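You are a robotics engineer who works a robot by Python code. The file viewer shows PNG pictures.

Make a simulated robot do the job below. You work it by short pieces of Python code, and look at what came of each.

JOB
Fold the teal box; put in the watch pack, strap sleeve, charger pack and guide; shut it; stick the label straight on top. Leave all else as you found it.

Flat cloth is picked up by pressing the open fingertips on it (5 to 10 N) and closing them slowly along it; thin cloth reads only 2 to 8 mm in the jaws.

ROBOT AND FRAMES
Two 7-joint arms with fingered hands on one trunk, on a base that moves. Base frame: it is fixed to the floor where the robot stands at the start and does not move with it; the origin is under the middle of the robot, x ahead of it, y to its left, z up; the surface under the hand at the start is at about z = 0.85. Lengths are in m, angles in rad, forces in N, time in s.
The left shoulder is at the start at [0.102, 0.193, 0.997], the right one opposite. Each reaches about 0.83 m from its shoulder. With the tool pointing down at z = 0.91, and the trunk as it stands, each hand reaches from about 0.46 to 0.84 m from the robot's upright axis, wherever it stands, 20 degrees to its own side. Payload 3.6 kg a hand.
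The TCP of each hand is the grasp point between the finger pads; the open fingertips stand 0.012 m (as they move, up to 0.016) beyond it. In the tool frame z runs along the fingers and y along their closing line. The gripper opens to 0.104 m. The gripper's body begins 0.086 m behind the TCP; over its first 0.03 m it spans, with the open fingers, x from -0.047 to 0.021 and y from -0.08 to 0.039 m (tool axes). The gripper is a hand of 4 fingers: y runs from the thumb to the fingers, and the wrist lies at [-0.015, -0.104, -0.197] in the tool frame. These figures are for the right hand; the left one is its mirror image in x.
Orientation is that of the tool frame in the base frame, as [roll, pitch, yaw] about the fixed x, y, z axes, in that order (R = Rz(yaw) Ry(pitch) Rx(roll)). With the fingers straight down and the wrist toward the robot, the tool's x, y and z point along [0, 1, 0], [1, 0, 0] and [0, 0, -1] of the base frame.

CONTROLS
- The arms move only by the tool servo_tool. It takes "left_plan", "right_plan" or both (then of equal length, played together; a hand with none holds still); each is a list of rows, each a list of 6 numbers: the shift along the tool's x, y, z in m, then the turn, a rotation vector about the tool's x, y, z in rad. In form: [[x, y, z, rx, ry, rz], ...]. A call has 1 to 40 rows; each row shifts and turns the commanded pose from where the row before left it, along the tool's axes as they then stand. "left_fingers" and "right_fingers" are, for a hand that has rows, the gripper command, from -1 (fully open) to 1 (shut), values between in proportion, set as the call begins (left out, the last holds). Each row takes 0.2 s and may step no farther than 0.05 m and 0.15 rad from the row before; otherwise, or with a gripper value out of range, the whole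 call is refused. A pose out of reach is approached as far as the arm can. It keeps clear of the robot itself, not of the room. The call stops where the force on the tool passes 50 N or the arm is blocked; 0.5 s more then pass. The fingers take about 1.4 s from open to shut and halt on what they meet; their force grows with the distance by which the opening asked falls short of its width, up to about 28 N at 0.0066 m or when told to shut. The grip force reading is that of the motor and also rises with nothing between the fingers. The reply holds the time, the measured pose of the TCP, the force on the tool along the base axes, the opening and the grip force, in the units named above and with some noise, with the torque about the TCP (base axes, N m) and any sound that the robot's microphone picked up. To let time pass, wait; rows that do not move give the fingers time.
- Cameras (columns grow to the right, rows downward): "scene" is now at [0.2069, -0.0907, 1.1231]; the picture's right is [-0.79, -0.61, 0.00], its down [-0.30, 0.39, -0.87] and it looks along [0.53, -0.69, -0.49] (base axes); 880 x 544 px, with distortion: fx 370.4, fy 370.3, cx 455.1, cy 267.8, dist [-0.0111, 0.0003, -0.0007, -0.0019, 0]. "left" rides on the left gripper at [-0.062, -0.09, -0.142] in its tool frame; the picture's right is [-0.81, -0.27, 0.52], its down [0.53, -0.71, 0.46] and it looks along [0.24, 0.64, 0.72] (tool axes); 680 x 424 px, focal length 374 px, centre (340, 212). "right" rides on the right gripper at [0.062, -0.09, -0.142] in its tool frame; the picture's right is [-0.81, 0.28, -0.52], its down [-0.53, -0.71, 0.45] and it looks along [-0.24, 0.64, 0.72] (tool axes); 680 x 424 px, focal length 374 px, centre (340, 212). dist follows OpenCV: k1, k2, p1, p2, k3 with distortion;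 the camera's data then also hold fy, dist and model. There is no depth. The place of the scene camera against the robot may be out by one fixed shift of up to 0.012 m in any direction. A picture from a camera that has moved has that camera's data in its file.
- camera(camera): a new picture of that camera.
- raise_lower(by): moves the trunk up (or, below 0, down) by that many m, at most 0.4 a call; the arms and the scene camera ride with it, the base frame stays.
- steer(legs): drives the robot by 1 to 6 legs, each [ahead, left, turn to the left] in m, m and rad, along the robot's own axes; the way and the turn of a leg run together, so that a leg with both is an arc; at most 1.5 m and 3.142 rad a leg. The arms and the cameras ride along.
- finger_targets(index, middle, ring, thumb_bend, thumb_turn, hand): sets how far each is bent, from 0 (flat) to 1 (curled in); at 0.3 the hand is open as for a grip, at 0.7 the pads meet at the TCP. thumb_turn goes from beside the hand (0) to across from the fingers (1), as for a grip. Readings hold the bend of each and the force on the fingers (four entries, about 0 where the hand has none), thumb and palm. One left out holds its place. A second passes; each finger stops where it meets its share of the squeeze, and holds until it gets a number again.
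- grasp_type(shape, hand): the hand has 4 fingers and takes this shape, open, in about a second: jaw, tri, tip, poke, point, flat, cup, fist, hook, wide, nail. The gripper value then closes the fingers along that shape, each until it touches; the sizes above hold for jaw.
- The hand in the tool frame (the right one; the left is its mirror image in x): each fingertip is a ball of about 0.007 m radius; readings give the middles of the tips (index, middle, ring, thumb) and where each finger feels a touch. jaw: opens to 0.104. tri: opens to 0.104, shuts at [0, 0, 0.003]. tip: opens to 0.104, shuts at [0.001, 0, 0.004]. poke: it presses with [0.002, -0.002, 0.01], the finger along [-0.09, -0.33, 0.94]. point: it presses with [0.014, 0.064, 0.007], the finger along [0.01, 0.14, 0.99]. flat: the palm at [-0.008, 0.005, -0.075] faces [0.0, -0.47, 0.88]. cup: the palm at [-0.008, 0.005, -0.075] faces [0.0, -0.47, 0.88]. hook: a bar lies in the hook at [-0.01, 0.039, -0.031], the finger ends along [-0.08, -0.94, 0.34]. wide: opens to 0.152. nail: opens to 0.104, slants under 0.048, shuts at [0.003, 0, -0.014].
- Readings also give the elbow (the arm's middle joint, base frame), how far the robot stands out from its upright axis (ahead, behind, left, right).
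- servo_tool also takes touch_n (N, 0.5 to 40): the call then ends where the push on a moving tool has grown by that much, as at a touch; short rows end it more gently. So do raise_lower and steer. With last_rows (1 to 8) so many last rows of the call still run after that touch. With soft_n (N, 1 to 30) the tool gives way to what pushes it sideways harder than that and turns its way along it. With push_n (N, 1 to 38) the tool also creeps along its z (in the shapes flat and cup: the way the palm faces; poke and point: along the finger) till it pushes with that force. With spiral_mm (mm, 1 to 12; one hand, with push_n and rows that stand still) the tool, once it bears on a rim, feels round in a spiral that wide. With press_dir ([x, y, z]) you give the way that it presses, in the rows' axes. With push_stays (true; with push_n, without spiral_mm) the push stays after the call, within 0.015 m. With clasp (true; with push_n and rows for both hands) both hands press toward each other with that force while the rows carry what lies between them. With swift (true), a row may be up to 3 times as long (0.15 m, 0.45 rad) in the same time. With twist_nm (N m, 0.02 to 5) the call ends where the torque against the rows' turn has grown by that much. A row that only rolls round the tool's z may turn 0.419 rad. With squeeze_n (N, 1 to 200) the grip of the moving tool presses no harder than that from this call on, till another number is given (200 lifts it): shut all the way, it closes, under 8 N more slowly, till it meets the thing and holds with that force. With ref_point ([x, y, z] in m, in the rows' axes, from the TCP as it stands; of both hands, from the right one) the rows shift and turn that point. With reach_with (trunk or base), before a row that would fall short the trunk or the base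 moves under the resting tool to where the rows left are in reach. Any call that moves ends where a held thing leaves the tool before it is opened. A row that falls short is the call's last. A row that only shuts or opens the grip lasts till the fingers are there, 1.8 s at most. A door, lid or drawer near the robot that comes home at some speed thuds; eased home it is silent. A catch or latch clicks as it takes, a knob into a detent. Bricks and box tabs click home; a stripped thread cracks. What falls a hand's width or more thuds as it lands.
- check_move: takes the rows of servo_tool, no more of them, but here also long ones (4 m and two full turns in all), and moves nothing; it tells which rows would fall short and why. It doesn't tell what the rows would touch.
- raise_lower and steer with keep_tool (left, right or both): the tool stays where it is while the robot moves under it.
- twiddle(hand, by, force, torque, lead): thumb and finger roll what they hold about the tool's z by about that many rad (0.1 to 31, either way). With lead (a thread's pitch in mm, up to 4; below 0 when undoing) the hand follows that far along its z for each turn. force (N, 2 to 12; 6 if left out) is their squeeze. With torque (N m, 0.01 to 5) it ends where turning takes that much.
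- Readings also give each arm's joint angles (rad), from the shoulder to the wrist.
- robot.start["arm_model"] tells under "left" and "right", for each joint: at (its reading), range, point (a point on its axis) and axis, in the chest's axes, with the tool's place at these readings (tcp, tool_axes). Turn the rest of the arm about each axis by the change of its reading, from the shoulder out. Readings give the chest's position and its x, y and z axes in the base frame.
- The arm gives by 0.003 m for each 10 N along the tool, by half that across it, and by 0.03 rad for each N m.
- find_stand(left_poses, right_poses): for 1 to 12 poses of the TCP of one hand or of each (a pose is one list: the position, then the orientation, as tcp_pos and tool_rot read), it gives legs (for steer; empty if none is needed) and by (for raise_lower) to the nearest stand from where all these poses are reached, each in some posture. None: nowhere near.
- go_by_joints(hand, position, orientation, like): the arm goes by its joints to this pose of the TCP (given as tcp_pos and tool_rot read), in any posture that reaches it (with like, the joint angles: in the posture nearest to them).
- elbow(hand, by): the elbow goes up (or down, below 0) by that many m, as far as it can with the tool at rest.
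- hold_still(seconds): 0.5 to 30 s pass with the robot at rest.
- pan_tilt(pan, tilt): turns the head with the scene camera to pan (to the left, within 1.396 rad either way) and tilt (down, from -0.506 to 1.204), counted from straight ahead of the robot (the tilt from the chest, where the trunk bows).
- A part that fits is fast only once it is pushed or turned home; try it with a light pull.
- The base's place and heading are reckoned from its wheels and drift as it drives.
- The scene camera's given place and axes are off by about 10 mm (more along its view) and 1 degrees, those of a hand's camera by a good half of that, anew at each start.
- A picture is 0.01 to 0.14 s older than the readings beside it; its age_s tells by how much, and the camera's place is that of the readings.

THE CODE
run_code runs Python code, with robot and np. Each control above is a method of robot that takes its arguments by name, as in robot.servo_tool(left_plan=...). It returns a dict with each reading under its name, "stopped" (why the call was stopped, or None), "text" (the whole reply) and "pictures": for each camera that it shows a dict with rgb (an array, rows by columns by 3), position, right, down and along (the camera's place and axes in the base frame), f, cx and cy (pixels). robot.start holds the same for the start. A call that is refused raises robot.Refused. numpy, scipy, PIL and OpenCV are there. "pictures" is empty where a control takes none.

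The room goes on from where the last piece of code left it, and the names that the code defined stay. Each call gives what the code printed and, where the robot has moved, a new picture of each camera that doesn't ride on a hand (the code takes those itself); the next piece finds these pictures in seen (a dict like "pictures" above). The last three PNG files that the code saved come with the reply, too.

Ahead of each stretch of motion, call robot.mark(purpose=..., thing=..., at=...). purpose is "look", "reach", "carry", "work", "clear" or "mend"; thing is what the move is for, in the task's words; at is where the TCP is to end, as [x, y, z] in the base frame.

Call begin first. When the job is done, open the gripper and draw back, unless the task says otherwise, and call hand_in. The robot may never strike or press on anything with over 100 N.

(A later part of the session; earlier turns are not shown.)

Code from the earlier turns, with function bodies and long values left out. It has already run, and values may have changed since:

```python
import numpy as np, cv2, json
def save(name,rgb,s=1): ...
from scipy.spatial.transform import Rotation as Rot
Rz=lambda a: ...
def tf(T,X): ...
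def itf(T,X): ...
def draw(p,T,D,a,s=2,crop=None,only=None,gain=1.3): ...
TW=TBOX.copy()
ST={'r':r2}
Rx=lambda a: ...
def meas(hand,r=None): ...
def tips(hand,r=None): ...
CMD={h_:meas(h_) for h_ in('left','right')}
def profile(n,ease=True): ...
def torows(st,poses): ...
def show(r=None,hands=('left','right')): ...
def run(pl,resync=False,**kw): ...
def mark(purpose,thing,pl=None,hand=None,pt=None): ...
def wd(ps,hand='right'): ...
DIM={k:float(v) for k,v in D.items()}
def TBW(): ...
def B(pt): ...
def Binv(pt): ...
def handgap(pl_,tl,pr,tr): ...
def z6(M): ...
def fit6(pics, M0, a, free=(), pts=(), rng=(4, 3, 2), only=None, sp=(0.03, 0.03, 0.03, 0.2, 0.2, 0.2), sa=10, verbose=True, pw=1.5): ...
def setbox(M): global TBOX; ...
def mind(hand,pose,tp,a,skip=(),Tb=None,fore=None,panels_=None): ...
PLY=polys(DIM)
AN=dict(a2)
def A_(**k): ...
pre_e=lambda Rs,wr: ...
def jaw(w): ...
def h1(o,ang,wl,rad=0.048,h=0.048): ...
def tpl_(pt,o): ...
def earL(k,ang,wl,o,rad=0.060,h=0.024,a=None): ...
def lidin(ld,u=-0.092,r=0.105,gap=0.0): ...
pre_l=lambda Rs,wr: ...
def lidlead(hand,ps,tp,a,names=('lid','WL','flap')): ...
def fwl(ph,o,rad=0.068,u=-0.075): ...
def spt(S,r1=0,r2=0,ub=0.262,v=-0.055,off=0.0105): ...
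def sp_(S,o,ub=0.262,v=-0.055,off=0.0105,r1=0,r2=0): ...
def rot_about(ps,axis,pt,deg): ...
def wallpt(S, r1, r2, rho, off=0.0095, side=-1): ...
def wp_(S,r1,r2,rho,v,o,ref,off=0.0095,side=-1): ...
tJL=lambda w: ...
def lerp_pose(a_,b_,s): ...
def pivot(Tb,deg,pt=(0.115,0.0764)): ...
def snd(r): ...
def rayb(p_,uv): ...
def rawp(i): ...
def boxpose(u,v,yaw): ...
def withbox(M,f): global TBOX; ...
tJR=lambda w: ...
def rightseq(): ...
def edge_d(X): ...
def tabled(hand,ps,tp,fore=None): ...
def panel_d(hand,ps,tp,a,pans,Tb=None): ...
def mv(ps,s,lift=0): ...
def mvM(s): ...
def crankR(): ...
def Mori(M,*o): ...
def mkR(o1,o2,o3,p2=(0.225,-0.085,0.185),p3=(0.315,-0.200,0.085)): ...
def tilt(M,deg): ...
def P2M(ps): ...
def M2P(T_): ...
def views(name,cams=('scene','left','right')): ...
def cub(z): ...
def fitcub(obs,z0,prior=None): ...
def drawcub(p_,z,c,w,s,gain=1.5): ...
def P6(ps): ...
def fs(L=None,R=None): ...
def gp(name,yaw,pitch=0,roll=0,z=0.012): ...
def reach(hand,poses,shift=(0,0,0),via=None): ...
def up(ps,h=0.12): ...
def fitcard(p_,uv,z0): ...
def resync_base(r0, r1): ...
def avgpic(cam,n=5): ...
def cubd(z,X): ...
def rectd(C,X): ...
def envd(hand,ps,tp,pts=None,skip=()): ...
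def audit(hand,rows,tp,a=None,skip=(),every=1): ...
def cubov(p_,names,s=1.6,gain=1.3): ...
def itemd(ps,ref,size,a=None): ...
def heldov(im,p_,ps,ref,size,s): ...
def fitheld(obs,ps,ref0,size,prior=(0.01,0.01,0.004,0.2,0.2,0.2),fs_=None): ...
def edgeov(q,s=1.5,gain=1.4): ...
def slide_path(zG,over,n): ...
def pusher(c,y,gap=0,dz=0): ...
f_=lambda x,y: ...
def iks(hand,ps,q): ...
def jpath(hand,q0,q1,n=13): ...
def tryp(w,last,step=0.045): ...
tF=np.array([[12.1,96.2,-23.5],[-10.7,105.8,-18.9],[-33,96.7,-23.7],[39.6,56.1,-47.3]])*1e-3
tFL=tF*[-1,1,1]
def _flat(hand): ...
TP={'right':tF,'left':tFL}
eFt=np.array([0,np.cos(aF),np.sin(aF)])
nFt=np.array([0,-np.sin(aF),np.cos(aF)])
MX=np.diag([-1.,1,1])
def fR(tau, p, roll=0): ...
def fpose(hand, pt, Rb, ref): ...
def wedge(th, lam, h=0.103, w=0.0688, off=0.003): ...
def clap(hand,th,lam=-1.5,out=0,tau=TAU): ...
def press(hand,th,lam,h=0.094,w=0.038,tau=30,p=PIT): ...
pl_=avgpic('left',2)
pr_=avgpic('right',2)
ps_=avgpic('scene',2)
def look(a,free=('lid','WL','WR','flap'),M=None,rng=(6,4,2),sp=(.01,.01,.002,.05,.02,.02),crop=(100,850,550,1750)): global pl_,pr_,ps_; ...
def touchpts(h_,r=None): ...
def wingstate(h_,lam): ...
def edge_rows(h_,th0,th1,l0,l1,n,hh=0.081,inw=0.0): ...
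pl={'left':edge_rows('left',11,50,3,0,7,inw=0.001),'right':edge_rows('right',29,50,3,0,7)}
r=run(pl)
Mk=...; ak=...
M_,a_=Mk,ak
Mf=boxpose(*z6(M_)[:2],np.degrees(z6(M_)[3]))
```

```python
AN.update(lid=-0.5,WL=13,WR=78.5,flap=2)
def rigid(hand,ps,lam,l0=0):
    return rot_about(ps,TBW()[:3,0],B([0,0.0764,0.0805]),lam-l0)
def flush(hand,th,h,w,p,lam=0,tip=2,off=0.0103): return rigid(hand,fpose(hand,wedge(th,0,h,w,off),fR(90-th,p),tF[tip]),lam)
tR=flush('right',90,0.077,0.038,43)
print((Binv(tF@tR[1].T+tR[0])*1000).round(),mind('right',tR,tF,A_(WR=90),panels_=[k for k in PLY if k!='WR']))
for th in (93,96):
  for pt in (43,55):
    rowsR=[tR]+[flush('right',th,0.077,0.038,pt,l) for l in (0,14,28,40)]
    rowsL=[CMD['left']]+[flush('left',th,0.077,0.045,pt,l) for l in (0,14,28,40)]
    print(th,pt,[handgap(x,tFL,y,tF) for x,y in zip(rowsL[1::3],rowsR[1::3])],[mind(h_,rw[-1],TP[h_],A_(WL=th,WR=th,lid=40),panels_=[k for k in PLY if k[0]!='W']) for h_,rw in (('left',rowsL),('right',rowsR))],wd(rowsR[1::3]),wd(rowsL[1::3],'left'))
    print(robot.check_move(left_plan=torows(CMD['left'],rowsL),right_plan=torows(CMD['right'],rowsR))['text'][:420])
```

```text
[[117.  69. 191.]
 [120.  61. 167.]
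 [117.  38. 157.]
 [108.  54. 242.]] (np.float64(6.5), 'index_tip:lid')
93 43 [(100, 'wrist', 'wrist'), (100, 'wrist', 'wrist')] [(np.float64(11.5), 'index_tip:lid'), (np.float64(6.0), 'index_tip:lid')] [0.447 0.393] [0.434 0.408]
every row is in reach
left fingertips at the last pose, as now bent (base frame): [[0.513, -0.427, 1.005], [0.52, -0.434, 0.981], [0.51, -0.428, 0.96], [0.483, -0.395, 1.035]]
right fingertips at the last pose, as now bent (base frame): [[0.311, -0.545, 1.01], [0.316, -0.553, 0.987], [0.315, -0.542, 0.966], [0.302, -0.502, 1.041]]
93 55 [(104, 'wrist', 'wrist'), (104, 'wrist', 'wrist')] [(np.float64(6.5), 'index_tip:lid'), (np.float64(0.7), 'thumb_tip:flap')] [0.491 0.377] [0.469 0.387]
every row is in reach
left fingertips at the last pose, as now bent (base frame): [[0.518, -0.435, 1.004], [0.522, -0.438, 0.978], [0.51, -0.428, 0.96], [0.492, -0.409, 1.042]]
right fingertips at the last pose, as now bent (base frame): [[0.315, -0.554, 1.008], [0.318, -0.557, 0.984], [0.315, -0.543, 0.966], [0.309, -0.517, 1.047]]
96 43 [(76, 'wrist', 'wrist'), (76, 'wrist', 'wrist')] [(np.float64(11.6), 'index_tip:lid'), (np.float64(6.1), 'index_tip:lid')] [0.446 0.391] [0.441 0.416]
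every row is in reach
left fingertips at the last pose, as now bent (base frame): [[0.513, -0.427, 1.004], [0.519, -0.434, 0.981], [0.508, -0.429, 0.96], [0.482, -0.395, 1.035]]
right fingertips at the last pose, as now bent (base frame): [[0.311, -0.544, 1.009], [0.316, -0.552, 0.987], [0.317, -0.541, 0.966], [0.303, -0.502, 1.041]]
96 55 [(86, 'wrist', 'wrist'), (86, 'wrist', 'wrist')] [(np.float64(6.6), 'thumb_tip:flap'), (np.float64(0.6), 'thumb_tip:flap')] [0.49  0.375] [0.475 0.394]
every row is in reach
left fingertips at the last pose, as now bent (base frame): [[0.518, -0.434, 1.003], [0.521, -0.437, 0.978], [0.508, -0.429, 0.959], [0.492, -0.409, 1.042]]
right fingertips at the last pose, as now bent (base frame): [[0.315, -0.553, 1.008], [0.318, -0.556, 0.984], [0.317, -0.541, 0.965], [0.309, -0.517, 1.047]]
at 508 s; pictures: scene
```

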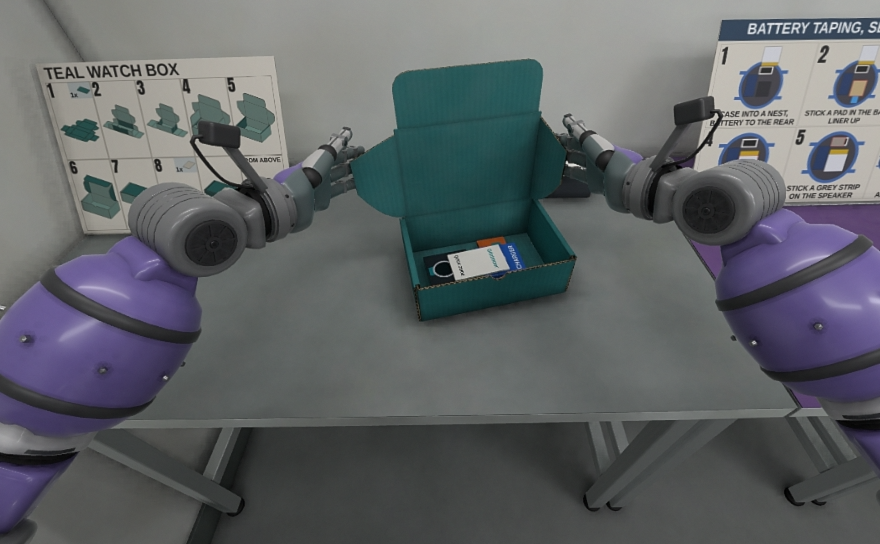

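```python
def via_ref(a,b,ref,s):
    R=lerp_pose(a,b,s)[1]; p_=(a[0]+a[1]@ref)*(1-s)+(b[0]+b[1]@ref)*s; return (p_-R@ref,R)
tR=flush('right',90,0.076,0.039,38)
c=CMD['right']; print((Binv(c[0]+c[1]@tF[2])*1000).round(1),(Binv(tF@tR[1].T+tR[0])*1000).round())
rowsR=[via_ref(c,tR,tF[2],s) for s in (0.15,0.4,0.65,0.88,1)]
eL=edge_rows('left',13,38,-0.5,-1.5,6,inw=0.003)
eL=[up(x,-0.003*min(1,(k+1)/3)) for k,x in enumerate(eL)]
pl={'left':[CMD['left']]*5+eL,'right':rowsR+[up(tR,-0.002*min(1,(k+1)/3)) for k in range(6)]}
mark('work','teal box',pl,'left')
r=run(pl); show(); snd(r)
def relook(a,yaws=(0,),**kw):
    global Mf,M_,a_
    M_,a_=look(a,rng=(8,6,4,3,2),sp=(.01,.01,.002,.05,.01,.01),**kw)
    Mf=boxpose(*z6(M_)[:2],np.degrees(z6(M_)[3])); setbox(Mf)
    for h_ in ('left','right'): print(h_,wingstate(h_,a_['lid']+np.degrees(z6(M_)[5])),(Binv(tips(h_))*1000).round().tolist())
relook(A_(lid=-1,WL=35,WR=90,flap=3))
```

```text
[123.   39.  156.3] [[117.  65. 192.]
 [120.  59. 168.]
 [117.  37. 156.]
 [108.  46. 242.]]
t 510.4 stopped: None {'left_touch': [None, None, [0.0322, 0.0753, -0.0352], None], 'right_touch': [[0.0126, 0.0759, -0.0363], None, None, None], "left joints allow a turn about the tool's z of": [6.283, -2.094], "right joints allow a turn about the tool's z of": [1.92, -1.047]}
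  left tcp [-18.8  36.7 202.9] cmd err [-0.2  0.7  0.9] ypr [ 70.1 -48.3 -72. ] F [-2.2  0.3 -0.2] gap 0.0 ff [0.1, 0.1, 2.7, 0.0, 0.1, 0.0] bend [0.0, 0.01, 0.0, 0.7, 0.0]
     tips [[-76.8, 118.2, 197.4], [-77.6, 120.9, 172.1], [-82.1, 107.2, 153.6], [-79.6, 82.3, 237.3]] elbow [-295. -356.  133.] q [ 0.86  0.58 -0.44  1.98  0.72 -0.8   1.7 ]
  right tcp [113.8 113.5 215. ] cmd err [ 2.3  0.7 -0.3] ypr [-74.4 -48.   51.8] F [2.7 1.  0.9] gap 0.0 ff [2.4, 0.0, 0.0, 0.1, 0.1, 0.0] bend [0.0, 0.0, 0.0, 0.7, 0.0]
     tips [[183.4, 185.5, 189.4], [184.7, 179.8, 166.4], [188.5, 159.3, 155.6], [174.6, 165.8, 240.3]] elbow [ 372. -239.  182.] q [ 1.2   0.47 -0.49  1.73  0.7  -1.27  1.87]
base at [98.  92.6 -1.7] yaw,roll,pitch [20.4 -0.5  1.9] {'lid': -1.2, 'WL': 16.0, 'WR': 100.2, 'flap': 0.9} n [39, 79, 39] rms 0.99
left [(82, np.float64(70.0), np.float64(20.2))] [[-155.0, 85.0, 197.0], [-155.0, 88.0, 172.0], [-164.0, 77.0, 154.0], [-170.0, 52.0, 237.0]]
right [(125, np.float64(34.7), np.float64(102.2))] [[112.0, 57.0, 189.0], [112.0, 51.0, 166.0], [108.0, 31.0, 156.0], [97.0, 42.0, 240.0]]
at 511 s; pictures: scene, a.png, c.png
```

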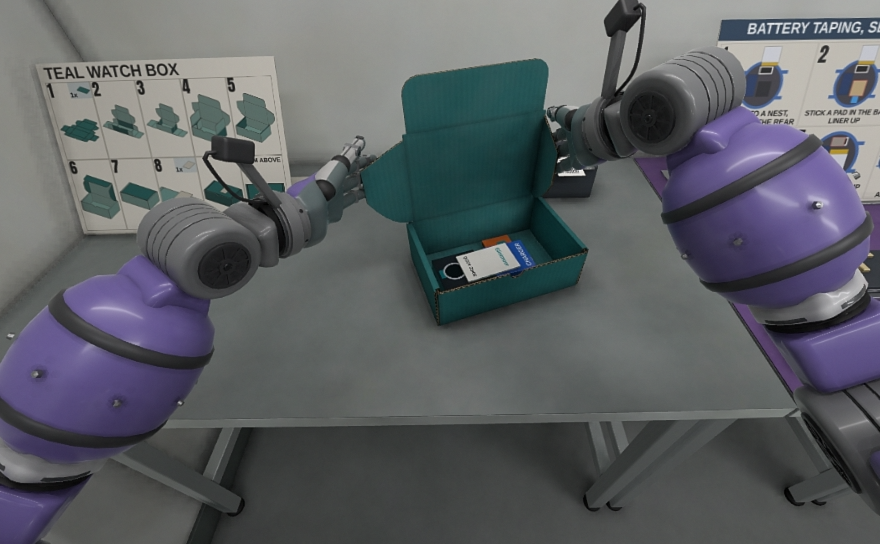

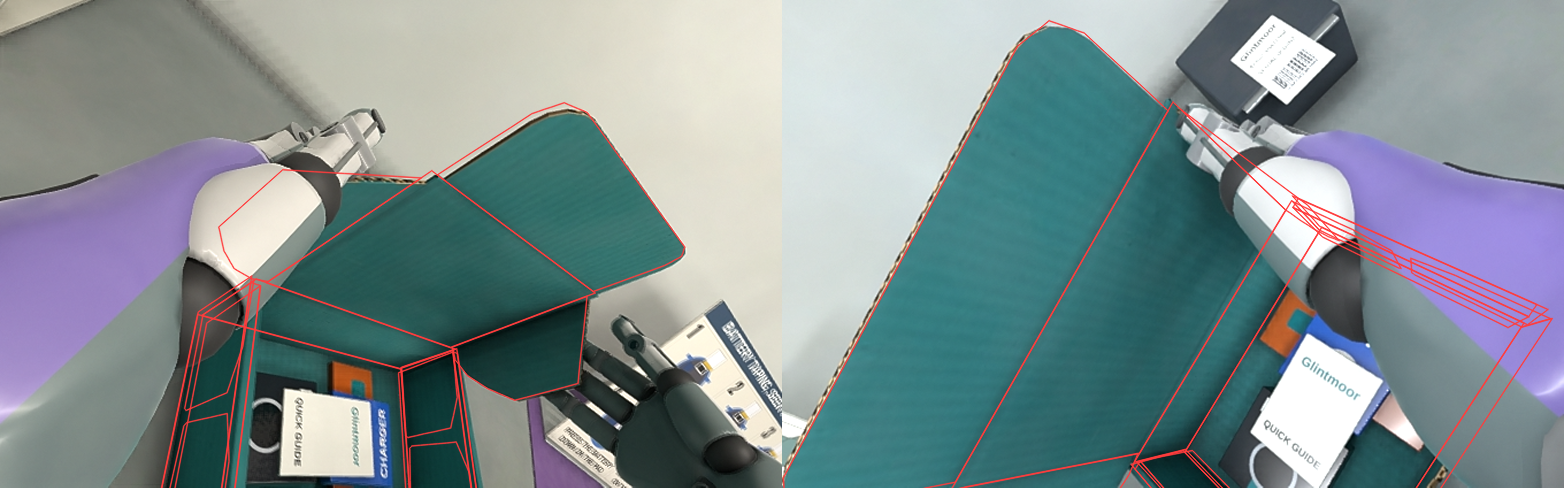

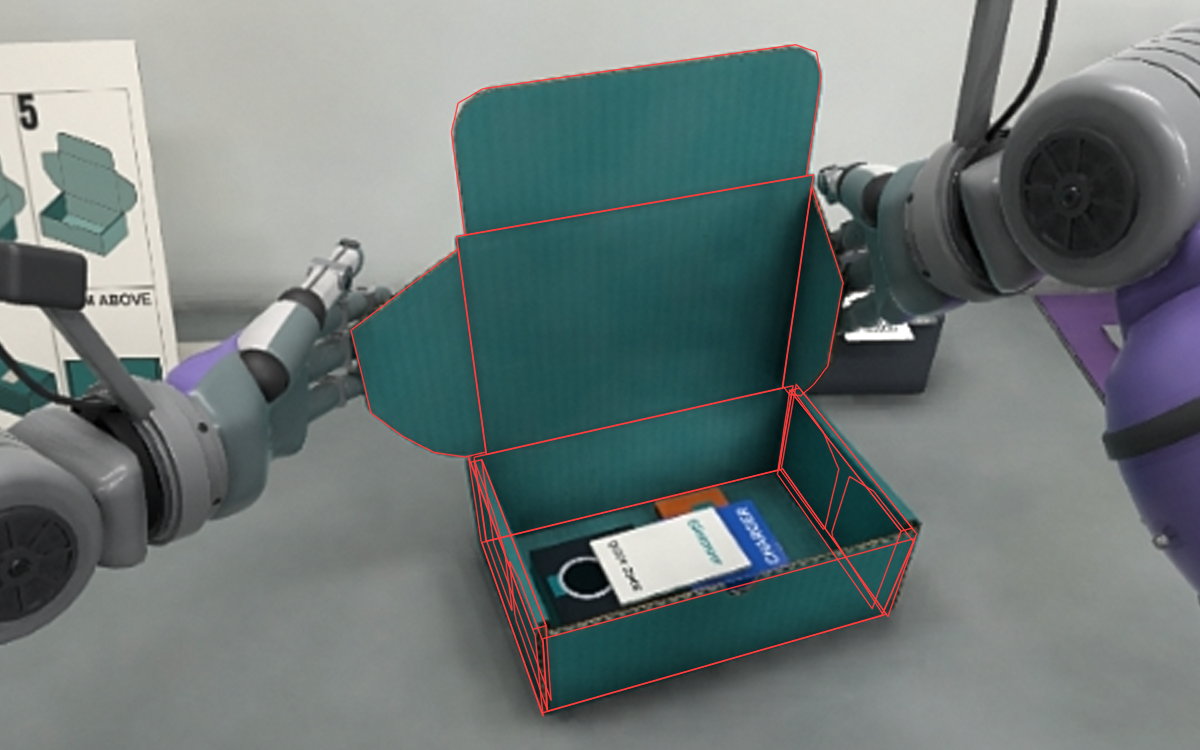

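```python
M_,a_=fit6([pl_,ps_,pr_],boxpose(0.099,0.092,21.5),A_(lid=-1,WL=18,WR=103,flap=1),free=('lid','WL','WR','flap'),rng=(5,4,3,2),sp=(.01,.01,.002,.05,.01,.01),sa=10)
Mf=boxpose(*z6(M_)[:2],np.degrees(z6(M_)[3])); setbox(Mf)
for h_ in ('left','right'): print(h_,wingstate(h_,a_['lid']+np.degrees(z6(M_)[5])),(Binv(tips(h_))*1000).round().tolist())
c=CMD['right']; ti=c[0]+c[1]@tF[0]
rowsR=[rot_about(c,[0,0,1],ti,d) for d in (3,8,12)]
eL=edge_rows('left',19,50,0,0,7,inw=0.001)
pl={'left':[CMD['left']]*2+eL,'right':rowsR+[rowsR[-1]]*6}
r=run(pl); show(); snd(r)
relook(A_(lid=-1,WL=45,WR=103,flap=2))
```

```text
base at [98.2 92.8 -1.7] yaw,roll,pitch [20.6 -0.4  1.9] {'lid': -1.2, 'WL': 15.1, 'WR': 99.9, 'flap': 1.0} n [40, 81, 41] rms 0.98
left [(82, np.float64(70.1), np.float64(19.9))] [[-155.0, 85.0, 197.0], [-155.0, 88.0, 172.0], [-164.0, 77.0, 154.0], [-170.0, 53.0, 237.0]]
right [(125, np.float64(35.0), np.float64(102.4))] [[112.0, 57.0, 189.0], [111.0, 51.0, 166.0], [108.0, 31.0, 156.0], [97.0, 42.0, 240.0]]
t 513.3 stopped: None {'left_touch': [None, None, [0.0321, 0.0577, -0.0524], None], 'right_touch': [[0.0113, 0.074, -0.0316], None, None, None], "left joints allow a turn about the tool's z of": [6.283, -1.92], "right joints allow a turn about the tool's z of": [1.571, -2.269]}
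  left tcp [ 11.4  13.9 201.1] cmd err [-0.1 -0.  -0.9] ypr [ 70.4 -48.8 -71.9] F [-3.1  0.4  0.1] gap 0.0 ff [0.0, 0.0, 2.5, 0.0, 0.0, 0.0] bend [0.0, 0.0, 0.01, 0.7, 0.0]
     tips [[-46.3, 95.7, 195.3], [-48.5, 98.9, 169.6], [-50.9, 84.0, 153.2], [-49.3, 59.8, 235.3]] elbow [-277. -362.  120.] q [ 0.82  0.51 -0.46  2.07  0.59 -0.86  1.77]
  right tcp [128.6 101.4 214.2] cmd err [ 0.9  0.5 -1.1] ypr [-62.7 -48.2  51.8] F [ 0.9  0.8 -0.4] gap 0.0 ff [2.2, 0.0, 0.0, 0.0, 0.0, 0.0] bend [0.01, 0.0, 0.0, 0.7, 0.0]
     tips [[175.6, 183.0, 189.2], [184.3, 180.7, 165.4], [191.7, 160.9, 153.1], [177.4, 165.0, 239.3]] elbow [ 397. -244.  196.] q [ 1.22  0.55 -0.46  1.65  1.   -1.22  1.59]
base at [94.9 90.9  0.4] yaw,roll,pitch [25.7 -0.5  0.4] {'lid': 6.3, 'WL': 40.6, 'WR': 87.9, 'flap': -1.2} n [31, 66, 45] rms 0.88
left [(93, np.float64(72.9), np.float64(40.5))] [[-125.0, 65.0, 195.0], [-126.0, 69.0, 170.0], [-134.0, 57.0, 153.0], [-143.0, 34.0, 235.0]]
right [(126, np.float64(31.2), np.float64(95.4))] [[113.0, 48.0, 189.0], [119.0, 42.0, 165.0], [118.0, 21.0, 153.0], [106.0, 31.0, 239.0]]
at 514 s; pictures: scene, a.png, c.png
```

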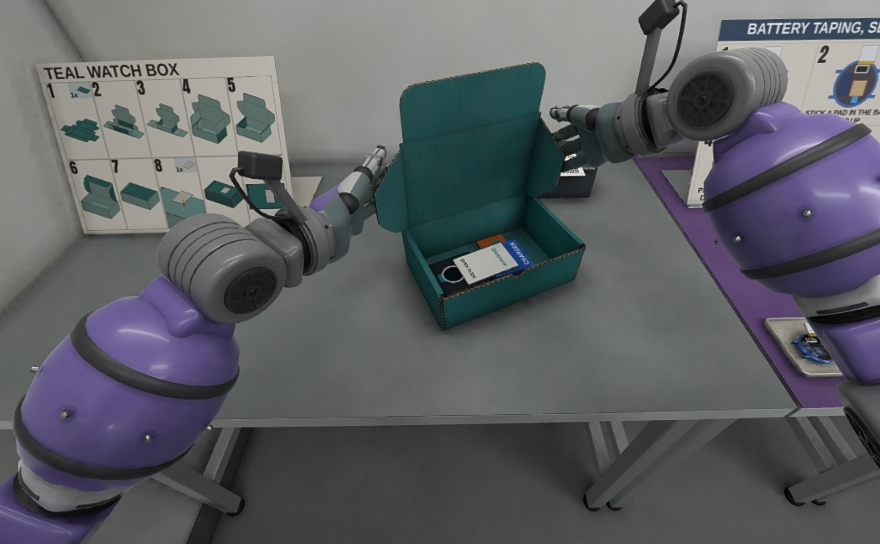

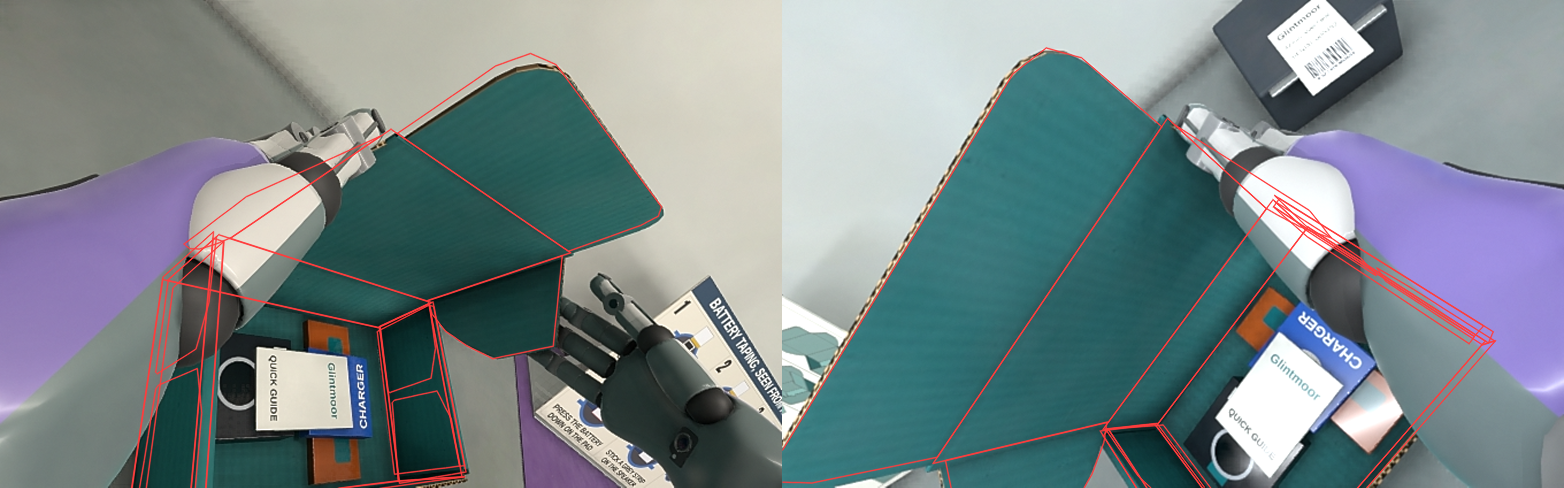

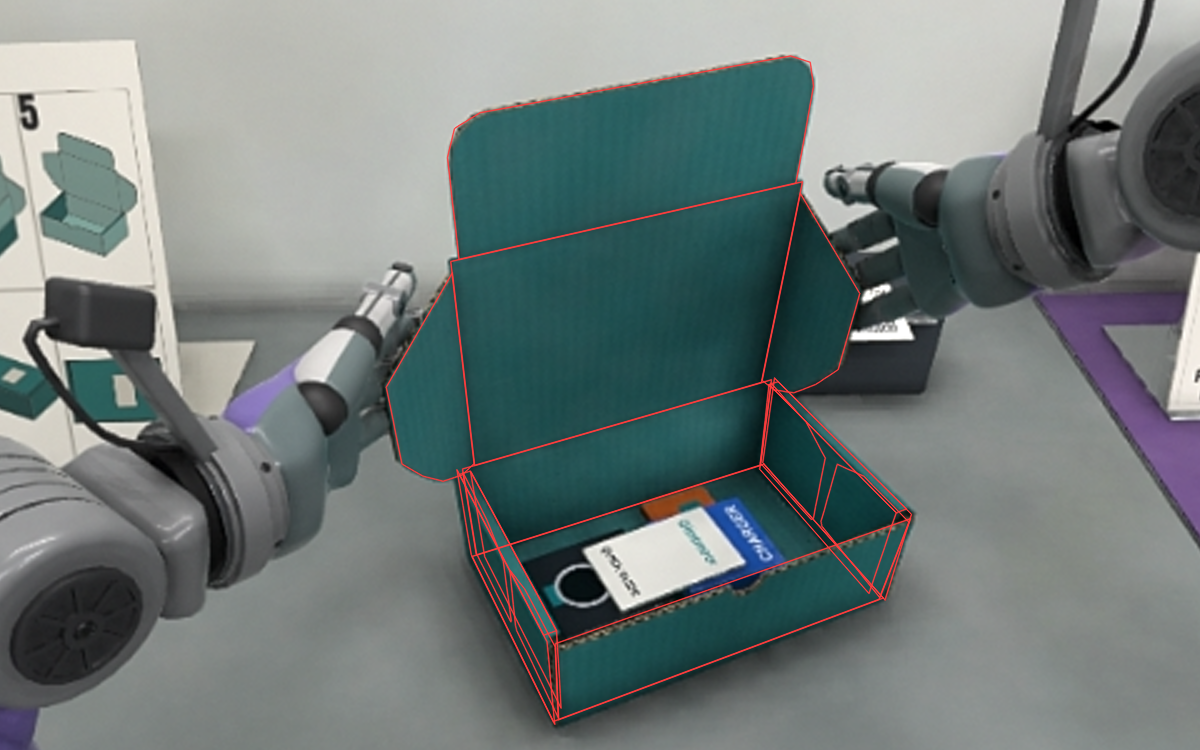

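```python
print('per camera:')
for nm,p_ in (('l',pl_),('r',pr_),('s',ps_)):
    print(nm,end=' '); fit6([p_],M_,a_,free=('lid','WL','WR'),rng=(6,4,3,2),sp=(.01,.01,.001,.05,.005,.005),sa=10)
def lidM(Mb,lam): 
    # frame at the middle of the lid's hinge: x along the hinge, z up the lid, y behind it (work frame)
    T=np.eye(4); T[:3,3]=[0,0.0764,0.0775]; T[:3,:3]=Rx(np.radians(lam)); return Mb@T
def wingrot(h_,d):
    sg=1 if h_=='right' else -1; T=np.eye(4); R=Rz(np.radians(-sg*d)); pv=np.array([sg*0.1068,0,0]); T[:3,:3]=R; T[:3,3]=pv-R@pv; return T
L0=lidM(Mf,6.5)
REL={h_:np.linalg.inv(L0)@P2M(CMD[h_]) for h_ in CMD}
for h_ in REL:
    n_=REL[h_][:3,:3]@(nFt); e_=REL[h_][:3,:3]@eFt; sg=1 if h_=='right' else -1
    print(h_,'plane angle',round(90-np.degrees(np.arctan2(-n_[1],-sg*n_[0])),1),'lean',round(np.degrees(np.arcsin(n_[2])),1),'pitch',round(np.degrees(np.arcsin(-e_[2])),1),(tf(REL[h_],TP[h_])*1000).round().tolist())
```

```text
per camera:
l base at [90.1 86.2  1.1] yaw,roll,pitch [25.  -0.5  0.4] {'lid': 6.9, 'WL': 40.6, 'WR': 94.6} n [39] rms 0.78
r base at [93.1 89.8  1.9] yaw,roll,pitch [26.8  0.1  0.2] {'lid': 7.0, 'WL': 40.6, 'WR': 87.9} n [61] rms 0.62
s base at [94.8 91.1  0.2] yaw,roll,pitch [26.8 -0.3  1.6] {'lid': 5.9, 'WL': 39.4, 'WR': 89.3} n [69] rms 0.7
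left plane angle 44.4 lean 4.7 pitch 22.5 [[-124.0, 2.0, 116.0], [-124.0, 3.0, 91.0], [-134.0, -12.0, 74.0], [-143.0, -24.0, 160.0]]
right plane angle 88.6 lean 0.2 pitch 44.5 [[114.0, -15.0, 112.0], [117.0, -24.0, 89.0], [115.0, -47.0, 80.0], [106.0, -29.0, 164.0]]
at 514 s; pictures: none, as the robot has not moved
```

```python
def relflush(h_,th,h,w,p,off=0.0103,tip=2):
    t=np.radians(th); pt=np.array([0.1068+w*np.cos(t)+off*np.sin(t),-(w*np.sin(t)-off*np.cos(t)),h]); Rb=fR(90-th,p); ref=tF[tip]
    if h_=='left': pt=MX@pt; Rb=MX@Rb@MX; ref=MX@ref
    return P2M((pt-Rb@ref,Rb))
def fade(Mm,s):
    T=np.eye(4); T[:3,:3]=Rot.from_rotvec(Rot.from_matrix(Mm[:3,:3]).as_rotvec()*s).as_matrix(); T[:3,3]=Mm[:3,3]*s; return T
z0=z6(Mf); hm=tf(Mf,[0,0.0764,0])[:2]
def boxat(yaw,sh=(0,0)): c=hm+sh-0.0764*np.array([-np.sin(np.radians(yaw)),np.cos(np.radians(yaw))]); return boxpose(c[0],c[1],yaw)
Y0,Y1=np.degrees(z0[3]),8
resL=np.linalg.inv(relflush('left',44.4,0.074,0.0278,22.5))@REL['left']
pl={'left':[],'right':[]}
for s in profile(13,True):
    Mb=boxat(Y0+(Y1-Y0)*s**1.3); Lm=lidM(Mb,6.5-1.5*s)
    pl['left'].append(M2P(Lm@relflush('left',44.4+50.6*s,0.074-0.007*s,0.0278+0.003*s,22.5+15.5*s)@fade(resL,1-s)))
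    pl['right'].append(M2P(Lm@wingrot('right',6*s)@REL['right']))
print([round(max(np.linalg.norm(x[3:]) for x in torows(CMD[h_],pl[h_])),3) for h_ in pl],[round(max(np.linalg.norm(x[:3]) for x in torows(CMD[h_],pl[h_])),3) for h_ in pl])
Mend=boxat(Y1); RELe={h_:np.linalg.inv(lidM(Mend,5))@P2M(pl[h_][-1]) for h_ in pl}
ext={h_:[M2P(lidM(Mend,l)@RELe[h_]) for l in (15,28,40)] for h_ in pl}
print(robot.check_move(**{h_+'_plan':torows(CMD[h_],pl[h_]+ext[h_]) for h_ in pl})['text'][:300])
print([handgap(x,tFL,y,tF) for x,y in zip(pl['left'][-1:]+ext['left'],pl['right'][-1:]+ext['right'])])
for h_ in pl: print(h_,wd(pl[h_][-1:]+ext[h_],h_),[(x[0]+x[1]@np.array([0.015 if h_=='left' else -0.015,-0.104,-0.197])).round(3).tolist() for x in pl[h_][-1:]+ext[h_][-1:]],(tf(RELe[h_],TP[h_])*1000).round().tolist())
```

```text
[np.float64(0.065), np.float64(0.044)] [np.float64(0.009), np.float64(0.003)]
every row is in reach
left fingertips at the last pose, as now bent (base frame): [[0.532, -0.442, 1.006], [0.54, -0.453, 0.983], [0.531, -0.447, 0.962], [0.505, -0.405, 1.033]]
right fingertips at the last pose, as now bent (base frame): [[0.317, -0.514, 1.007], [0.316, -0.523, 0.984], [0.315, -0.5
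[(86, 'wrist', 'wrist'), (86, 'wrist', 'wrist'), (86, 'wrist', 'wrist'), (86, 'wrist', 'wrist')]
left [0.414 0.393 0.392 0.417] [[0.004, -0.1, 0.304], [0.015, -0.182, 0.121]] [[-116.0, -4.0, 103.0], [-119.0, -10.0, 78.0], [-114.0, -32.0, 67.0], [-106.0, -22.0, 153.0]]
right [0.401 0.367 0.35  0.367] [[0.188, -0.071, 0.338], [0.203, -0.174, 0.15]] [[112.0, -16.0, 112.0], [115.0, -25.0, 89.0], [110.0, -47.0, 80.0], [103.0, -29.0, 164.0]]
at 514 s; pictures: scene
```

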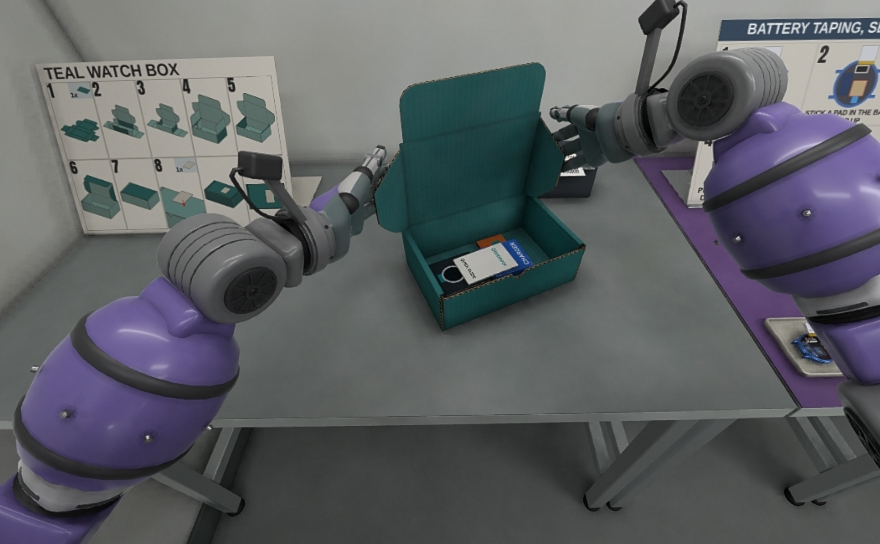

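```python
mark('work','teal box',pl,'left')
r=run(pl); show(); snd(r)
Mf=Mend
relook(A_(lid=5,WL=95,WR=95,flap=1))
```

```text
t 516.7 stopped: None {'left_touch': [None, None, [0.0303, 0.0331, -0.068], [-0.0409, 0.0572, -0.0405]], 'right_touch': [None, [-0.0105, 0.1003, -0.0179], None, None], "left joints allow a turn about the tool's z of": [1.745, -1.745], "right joints allow a turn about the tool's z of": [1.396, -6.283]}
  left tcp [ 41.6  96.1 204. ] cmd err [ 1.9 -0.5  0.4] ypr [103.7 -49.6 -57.3] F [-1.5 -0.3 -0.6] gap 0.0 ff [0.1, 0.0, 1.5, 0.0, 0.4, 0.0] bend [0.0, 0.0, 0.01, 0.7, 0.0]
     tips [[-50.1, 130.6, 183.3], [-50.9, 126.3, 157.5], [-42.9, 107.9, 145.4], [-36.8, 110.2, 230.9]] elbow [-176. -267.  148.] q [ 1.14  0.17 -0.7   1.82 -0.01 -1.45  2.38]
  right tcp [ 99.1  93.4 219.9] cmd err [ 0.4 -0.7  1.8] ypr [-87.  -49.3  50.3] F [1.2 0.3 0.4] gap 0.0 ff [0.3, 1.1, 0.0, 0.0, 0.0, 0.0] bend [0.0, 0.0, 0.01, 0.7, 0.0]
     tips [[181.4, 148.7, 194.0], [181.9, 143.1, 169.8], [178.6, 121.6, 158.1], [169.4, 133.1, 243.3]] elbow [ 357. -241.  175.] q [ 1.19  0.42 -0.55  1.88  0.47 -1.44  2.17]
base at [96.8 82.2  2.2] yaw,roll,pitch [22.8 -0.7 -0.7] {'lid': -2.3, 'WL': 95.0, 'WR': 95.0, 'flap': -1.1} n [23, 45, 30] rms 1.15
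left [(105, np.float64(70.0), np.float64(79.2)), (149, np.float64(3.2), np.float64(162.5))] [[-117.0, 101.0, 183.0], [-119.0, 98.0, 158.0], [-119.0, 78.0, 145.0], [-112.0, 78.0, 231.0]]
right [(87, np.float64(59.2), np.float64(104.1))] [[104.0, 29.0, 194.0], [102.0, 23.0, 170.0], [91.0, 5.0, 158.0], [87.0, 19.0, 243.0]]
at 517 s; pictures: scene, a.png, c.png
```

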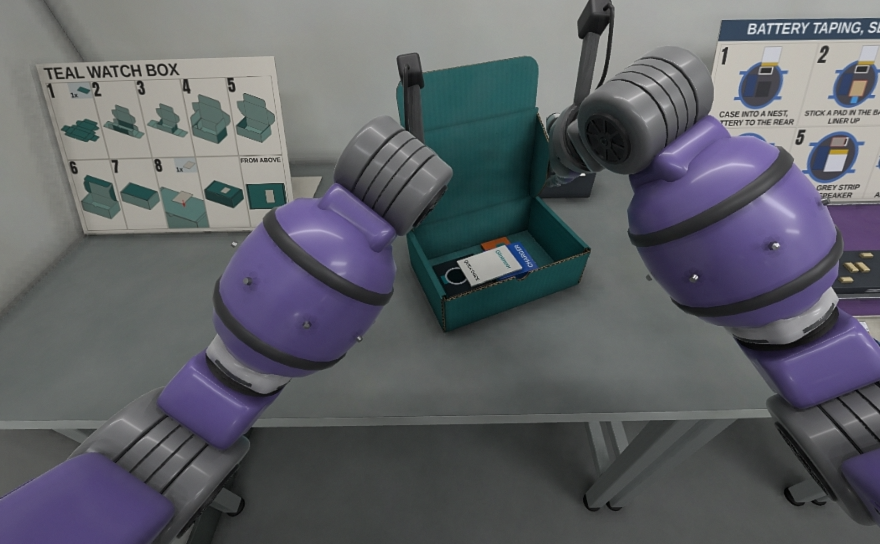

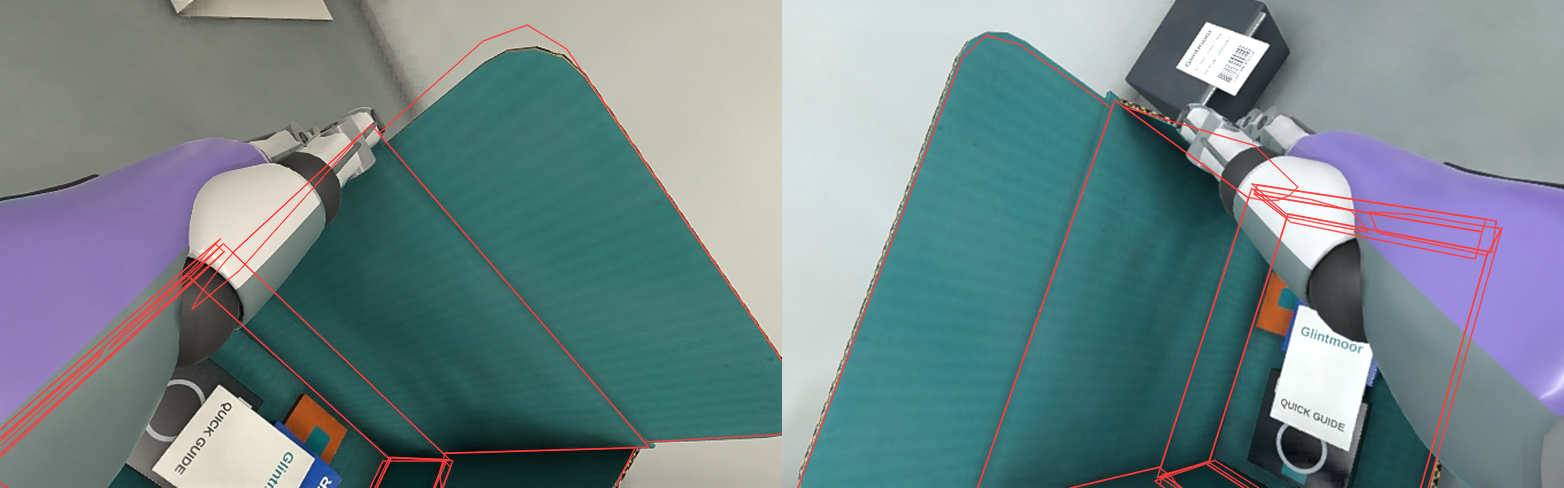

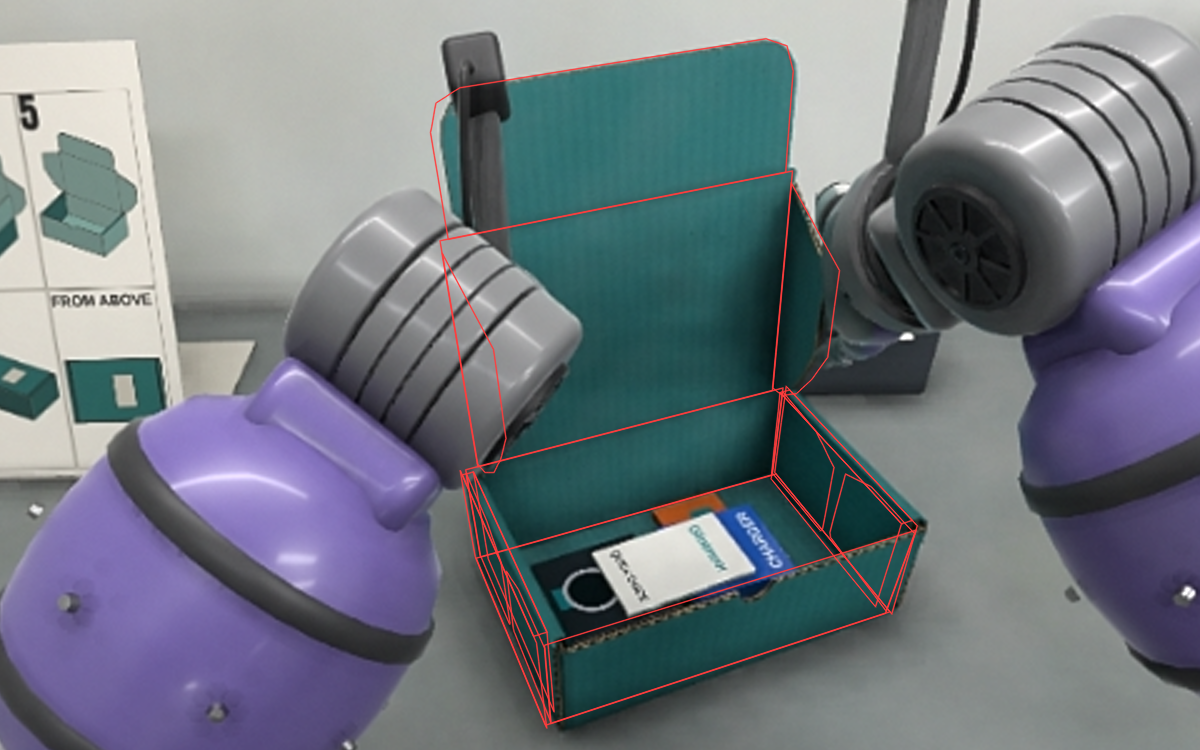

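```python
for yaw,u in ((23.5,0.099),(25,0.101)):
    M_,a_=fit6([pl_,ps_,pr_],boxpose(u,0.086,yaw),A_(lid=0,WL=79,WR=105,flap=1),free=('lid','WR','flap'),rng=(6,4,3,2),sp=(.01,.01,.002,.05,.005,.005),sa=10)
for nm,p_ in (('l',pl_),('r',pr_),('s',ps_)):
    print(nm,end=' '); fit6([p_],M_,a_,free=('lid',),rng=(5,4,3,2),sp=(.01,.01,.001,.05,.005,.005),sa=10)
save('a.png',np.hstack([draw(pl_,TW@M_,DIM,a_,s=1.15),draw(pr_,TW@M_,DIM,a_,s=1.15)])); save('c.png',draw(ps_,TW@M_,DIM,a_,s=2.5)[100:850,550:1750])
Mf=boxpose(*z6(M_)[:2],np.degrees(z6(M_)[3])); setbox(Mf); lam=a_['lid']+np.degrees(z6(M_)[5])
def relstate(lam):
    global REL
    L0=lidM(Mf,lam); REL={h_:np.linalg.inv(L0)@P2M(meas(h_)) for h_ in CMD}
    for h_ in REL:
        n_=REL[h_][:3,:3]@(nFt); e_=REL[h_][:3,:3]@eFt; sg=1 if h_=='right' else -1
        print(h_,'plane',round(90-np.degrees(np.arctan2(-n_[1],-sg*n_[0])),1),'lean',round(np.degrees(np.arcsin(n_[2])),1),'pitch',round(np.degrees(np.arcsin(-e_[2])),1),(itf(L0,tips(h_))*1000).round().tolist(),'touch',[(itf(L0,t)*1000).round().tolist() for t in touchpts(h_) if t is not None],wingstate(h_,lam))
print(lam); relstate(lam)
```

```text
base at [100.9  86.7  -1.4] yaw,roll,pitch [25.1 -0.1  1.4] {'lid': -5.0, 'WR': 106.3, 'flap': -2.5} n [36, 54, 30] rms 0.98
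base at [101.   86.7  -1.4] yaw,roll,pitch [25.1 -0.1  1.4] {'lid': -5.1, 'WR': 106.3, 'flap': -2.5} n [36, 54, 29] rms 0.94
l base at [101.8  85.1  -0.2] yaw,roll,pitch [25.2 -0.   0.1] {'lid': -4.0} n [40] rms 0.82
r base at [100.9  87.8  -0.5] yaw,roll,pitch [25.4  0.2  0.1] {'lid': -3.8} n [52] rms 1.02
s base at [94.9 80.6  1.3] yaw,roll,pitch [26.   0.8  1.7] {'lid': -2.9} n [65] rms 0.95
-3.634230537191254
left plane 77.5 lean -0.1 pitch 29.2 [[-118.0, 21.0, 104.0], [-121.0, 19.0, 78.0], [-121.0, -0.0, 65.0], [-115.0, -6.0, 150.0]] touch [[-128.0, -67.0, 104.0], [-109.0, -3.0, 149.0]] [(104, np.float64(69.8), np.float64(74.8)), (149, np.float64(3.6), np.float64(107.8))]
right plane 111.4 lean 1.9 pitch 36.3 [[99.0, -62.0, 110.0], [97.0, -65.0, 85.0], [85.0, -83.0, 73.0], [82.0, -74.0, 158.0]] touch [[90.0, -65.0, 86.0]] [(86, np.float64(67.3), np.float64(106.6))]
at 517 s; pictures: a.png, c.png
```

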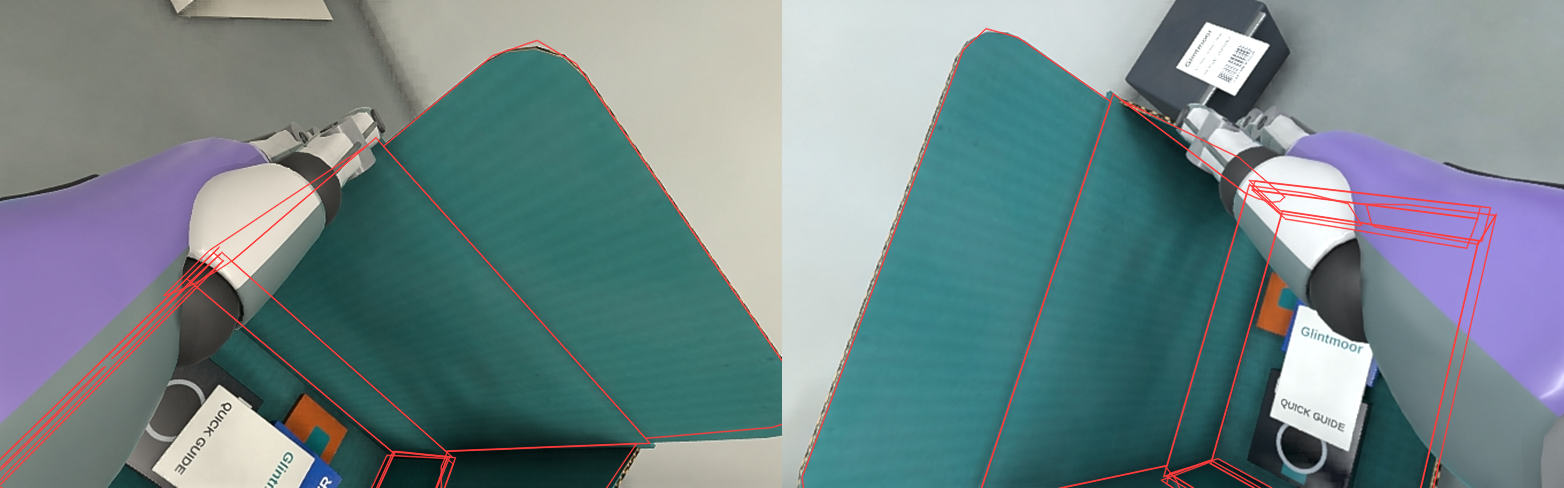

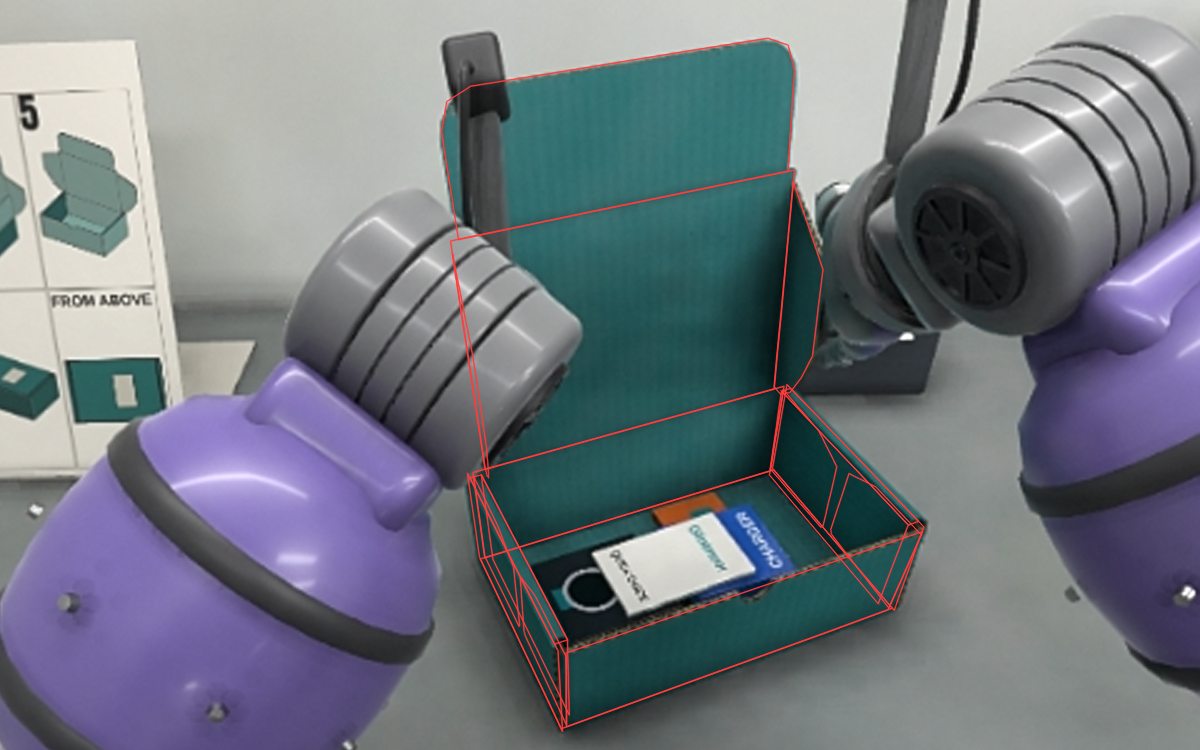

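```python
refI=tF[0]-0.014*eFt
def relcorner(h_,th,h=0.115,p=30,sq=0.0,f=-0.001):
    Rb=fR(90-th,p); n=Rb@nFt; pt=np.array([0.1093-sq,-f,h])-n*0.0074; ref=refI
    if h_=='left': pt=MX@pt; Rb=MX@Rb@MX; ref=MX@ref
    return P2M((pt-Rb@ref,Rb))
L0=lidM(Mf,-3)
T1={'left':M2P(L0@relcorner('left',84)),'right':M2P(L0@relcorner('right',103))}
for h_ in T1:
    print(h_,(itf(L0,TP[h_]@T1[h_][1].T+T1[h_][0])*1000).round().tolist(),mind(h_,T1[h_],TP[h_],A_(lid=-3,WL=84,WR=103,flap=-1),panels_=('flap','lid')),mind(h_,T1[h_],TP[h_],A_(lid=-3,WL=84,WR=103,flap=-1),panels_=('WL','WR')))
pl={h_:[via_ref(CMD[h_],T1[h_],TP[h_][1],s) for s in profile(8,True)] for h_ in T1}
print(robot.check_move(**{h_+'_plan':torows(CMD[h_],pl[h_]) for h_ in pl})['text'][:30], handgap(pl['left'][-1],tFL,pl['right'][-1],tF))
mark('work','teal box',pl,'right')
r=run(pl); show(); snd(r)
M_,a_=look(A_(lid=-4,WL=84,WR=103,flap=-2),free=('lid','flap'),rng=(6,4,3,2),sp=(.01,.01,.002,.05,.005,.005))
Mf=boxpose(*z6(M_)[:2],np.degrees(z6(M_)[3])); setbox(Mf); lam=a_['lid']+np.degrees(z6(M_)[5]); print(lam); relstate(lam)
```

```text
left [[-115.0, 14.0, 108.0], [-119.0, 12.0, 83.0], [-118.0, -8.0, 69.0], [-109.0, -13.0, 155.0]] (np.float64(2.8), 'index_tip:lid') (np.float64(-0.2), 'ring_tip:WL')
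right [[119.0, 11.0, 108.0], [122.0, 8.0, 83.0], [115.0, -11.0, 69.0], [105.0, -12.0, 155.0]] (np.float64(3.4), 'index_tip:lid') (np.float64(-0.1), 'ring_tip:WR')
every row is in reach
left fin (95, 'wrist', 'wrist')
t 519.6 stopped: None {'left_touch': [[-0.0104, 0.0528, -0.0539], None, [0.0301, 0.0332, -0.0678], None], 'right_touch': [[0.0119, 0.0754, -0.0299], None, None, None], "left joints allow a turn about the tool's z of": [4.363, -1.571], "right joints allow a turn about the tool's z of": [1.745, -2.269]}
  left tcp [ 53.2  99.2 207.4] cmd err [ 2.9 -1.1 -1.2] ypr [109.9 -49.7 -57. ] F [-0.9 -0.6  0.9] gap 0.0959 ff [0.8, 0.2, 0.5, 0.0, 0.1, 0.0] bend [0.0, 0.0, 0.0, 0.32, 0.0]
     tips [[-40.8, 122.7, 185.6], [-41.9, 119.1, 160.6], [-34.8, 101.3, 147.5], [-26.1, 106.0, 234.2]] elbow [-147. -259.  150.] q [ 1.16  0.08 -0.72  1.77 -0.13 -1.53  2.45]
  right tcp [101.2 151.8 207.7] cmd err [ 0.3 -0.   0.4] ypr [-76.8 -47.1  56.9] F [ 2.1 -0.4  0.4] gap 0.0 ff [1.7, 0.0, 0.0, 0.1, 0.0, 0.0] bend [0.0, 0.0, 0.0, 0.7, 0.0]
     tips [[170.3, 221.0, 188.4], [173.8, 217.7, 163.1], [174.9, 199.5, 150.7], [165.0, 198.4, 236.5]] elbow [ 358. -230.  190.] q [ 1.24  0.42 -0.56  1.6   0.6  -1.1   1.9 ]
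base at [113.2 115.8   2.1] yaw,roll,pitch [40.4 -0.9  1.3] {'lid': -7.3, 'flap': 0.7} n [21, 33, 10] rms 1.39
-6.051899327489396
left plane 68.5 lean -1.5 pitch 27.4 [[-113.0, 17.0, 108.0], [-116.0, 18.0, 82.0], [-122.0, 1.0, 68.0], [-112.0, -10.0, 154.0]] touch [[-123.0, -28.0, 130.0], [-136.0, -66.0, 105.0]] [(130, np.float64(32.6), np.float64(64.9)), (105, np.float64(72.2), np.float64(68.4))]
right plane 118.2 lean 2.2 pitch 27.7 [[112.0, -44.0, 104.0], [112.0, -47.0, 78.0], [101.0, -60.0, 64.0], [93.0, -63.0, 150.0]] touch [[96.0, -55.0, 113.0]] [(113, np.float64(56.1), np.float64(104.5))]
at 520 s; pictures: scene, a.png, c.png
```

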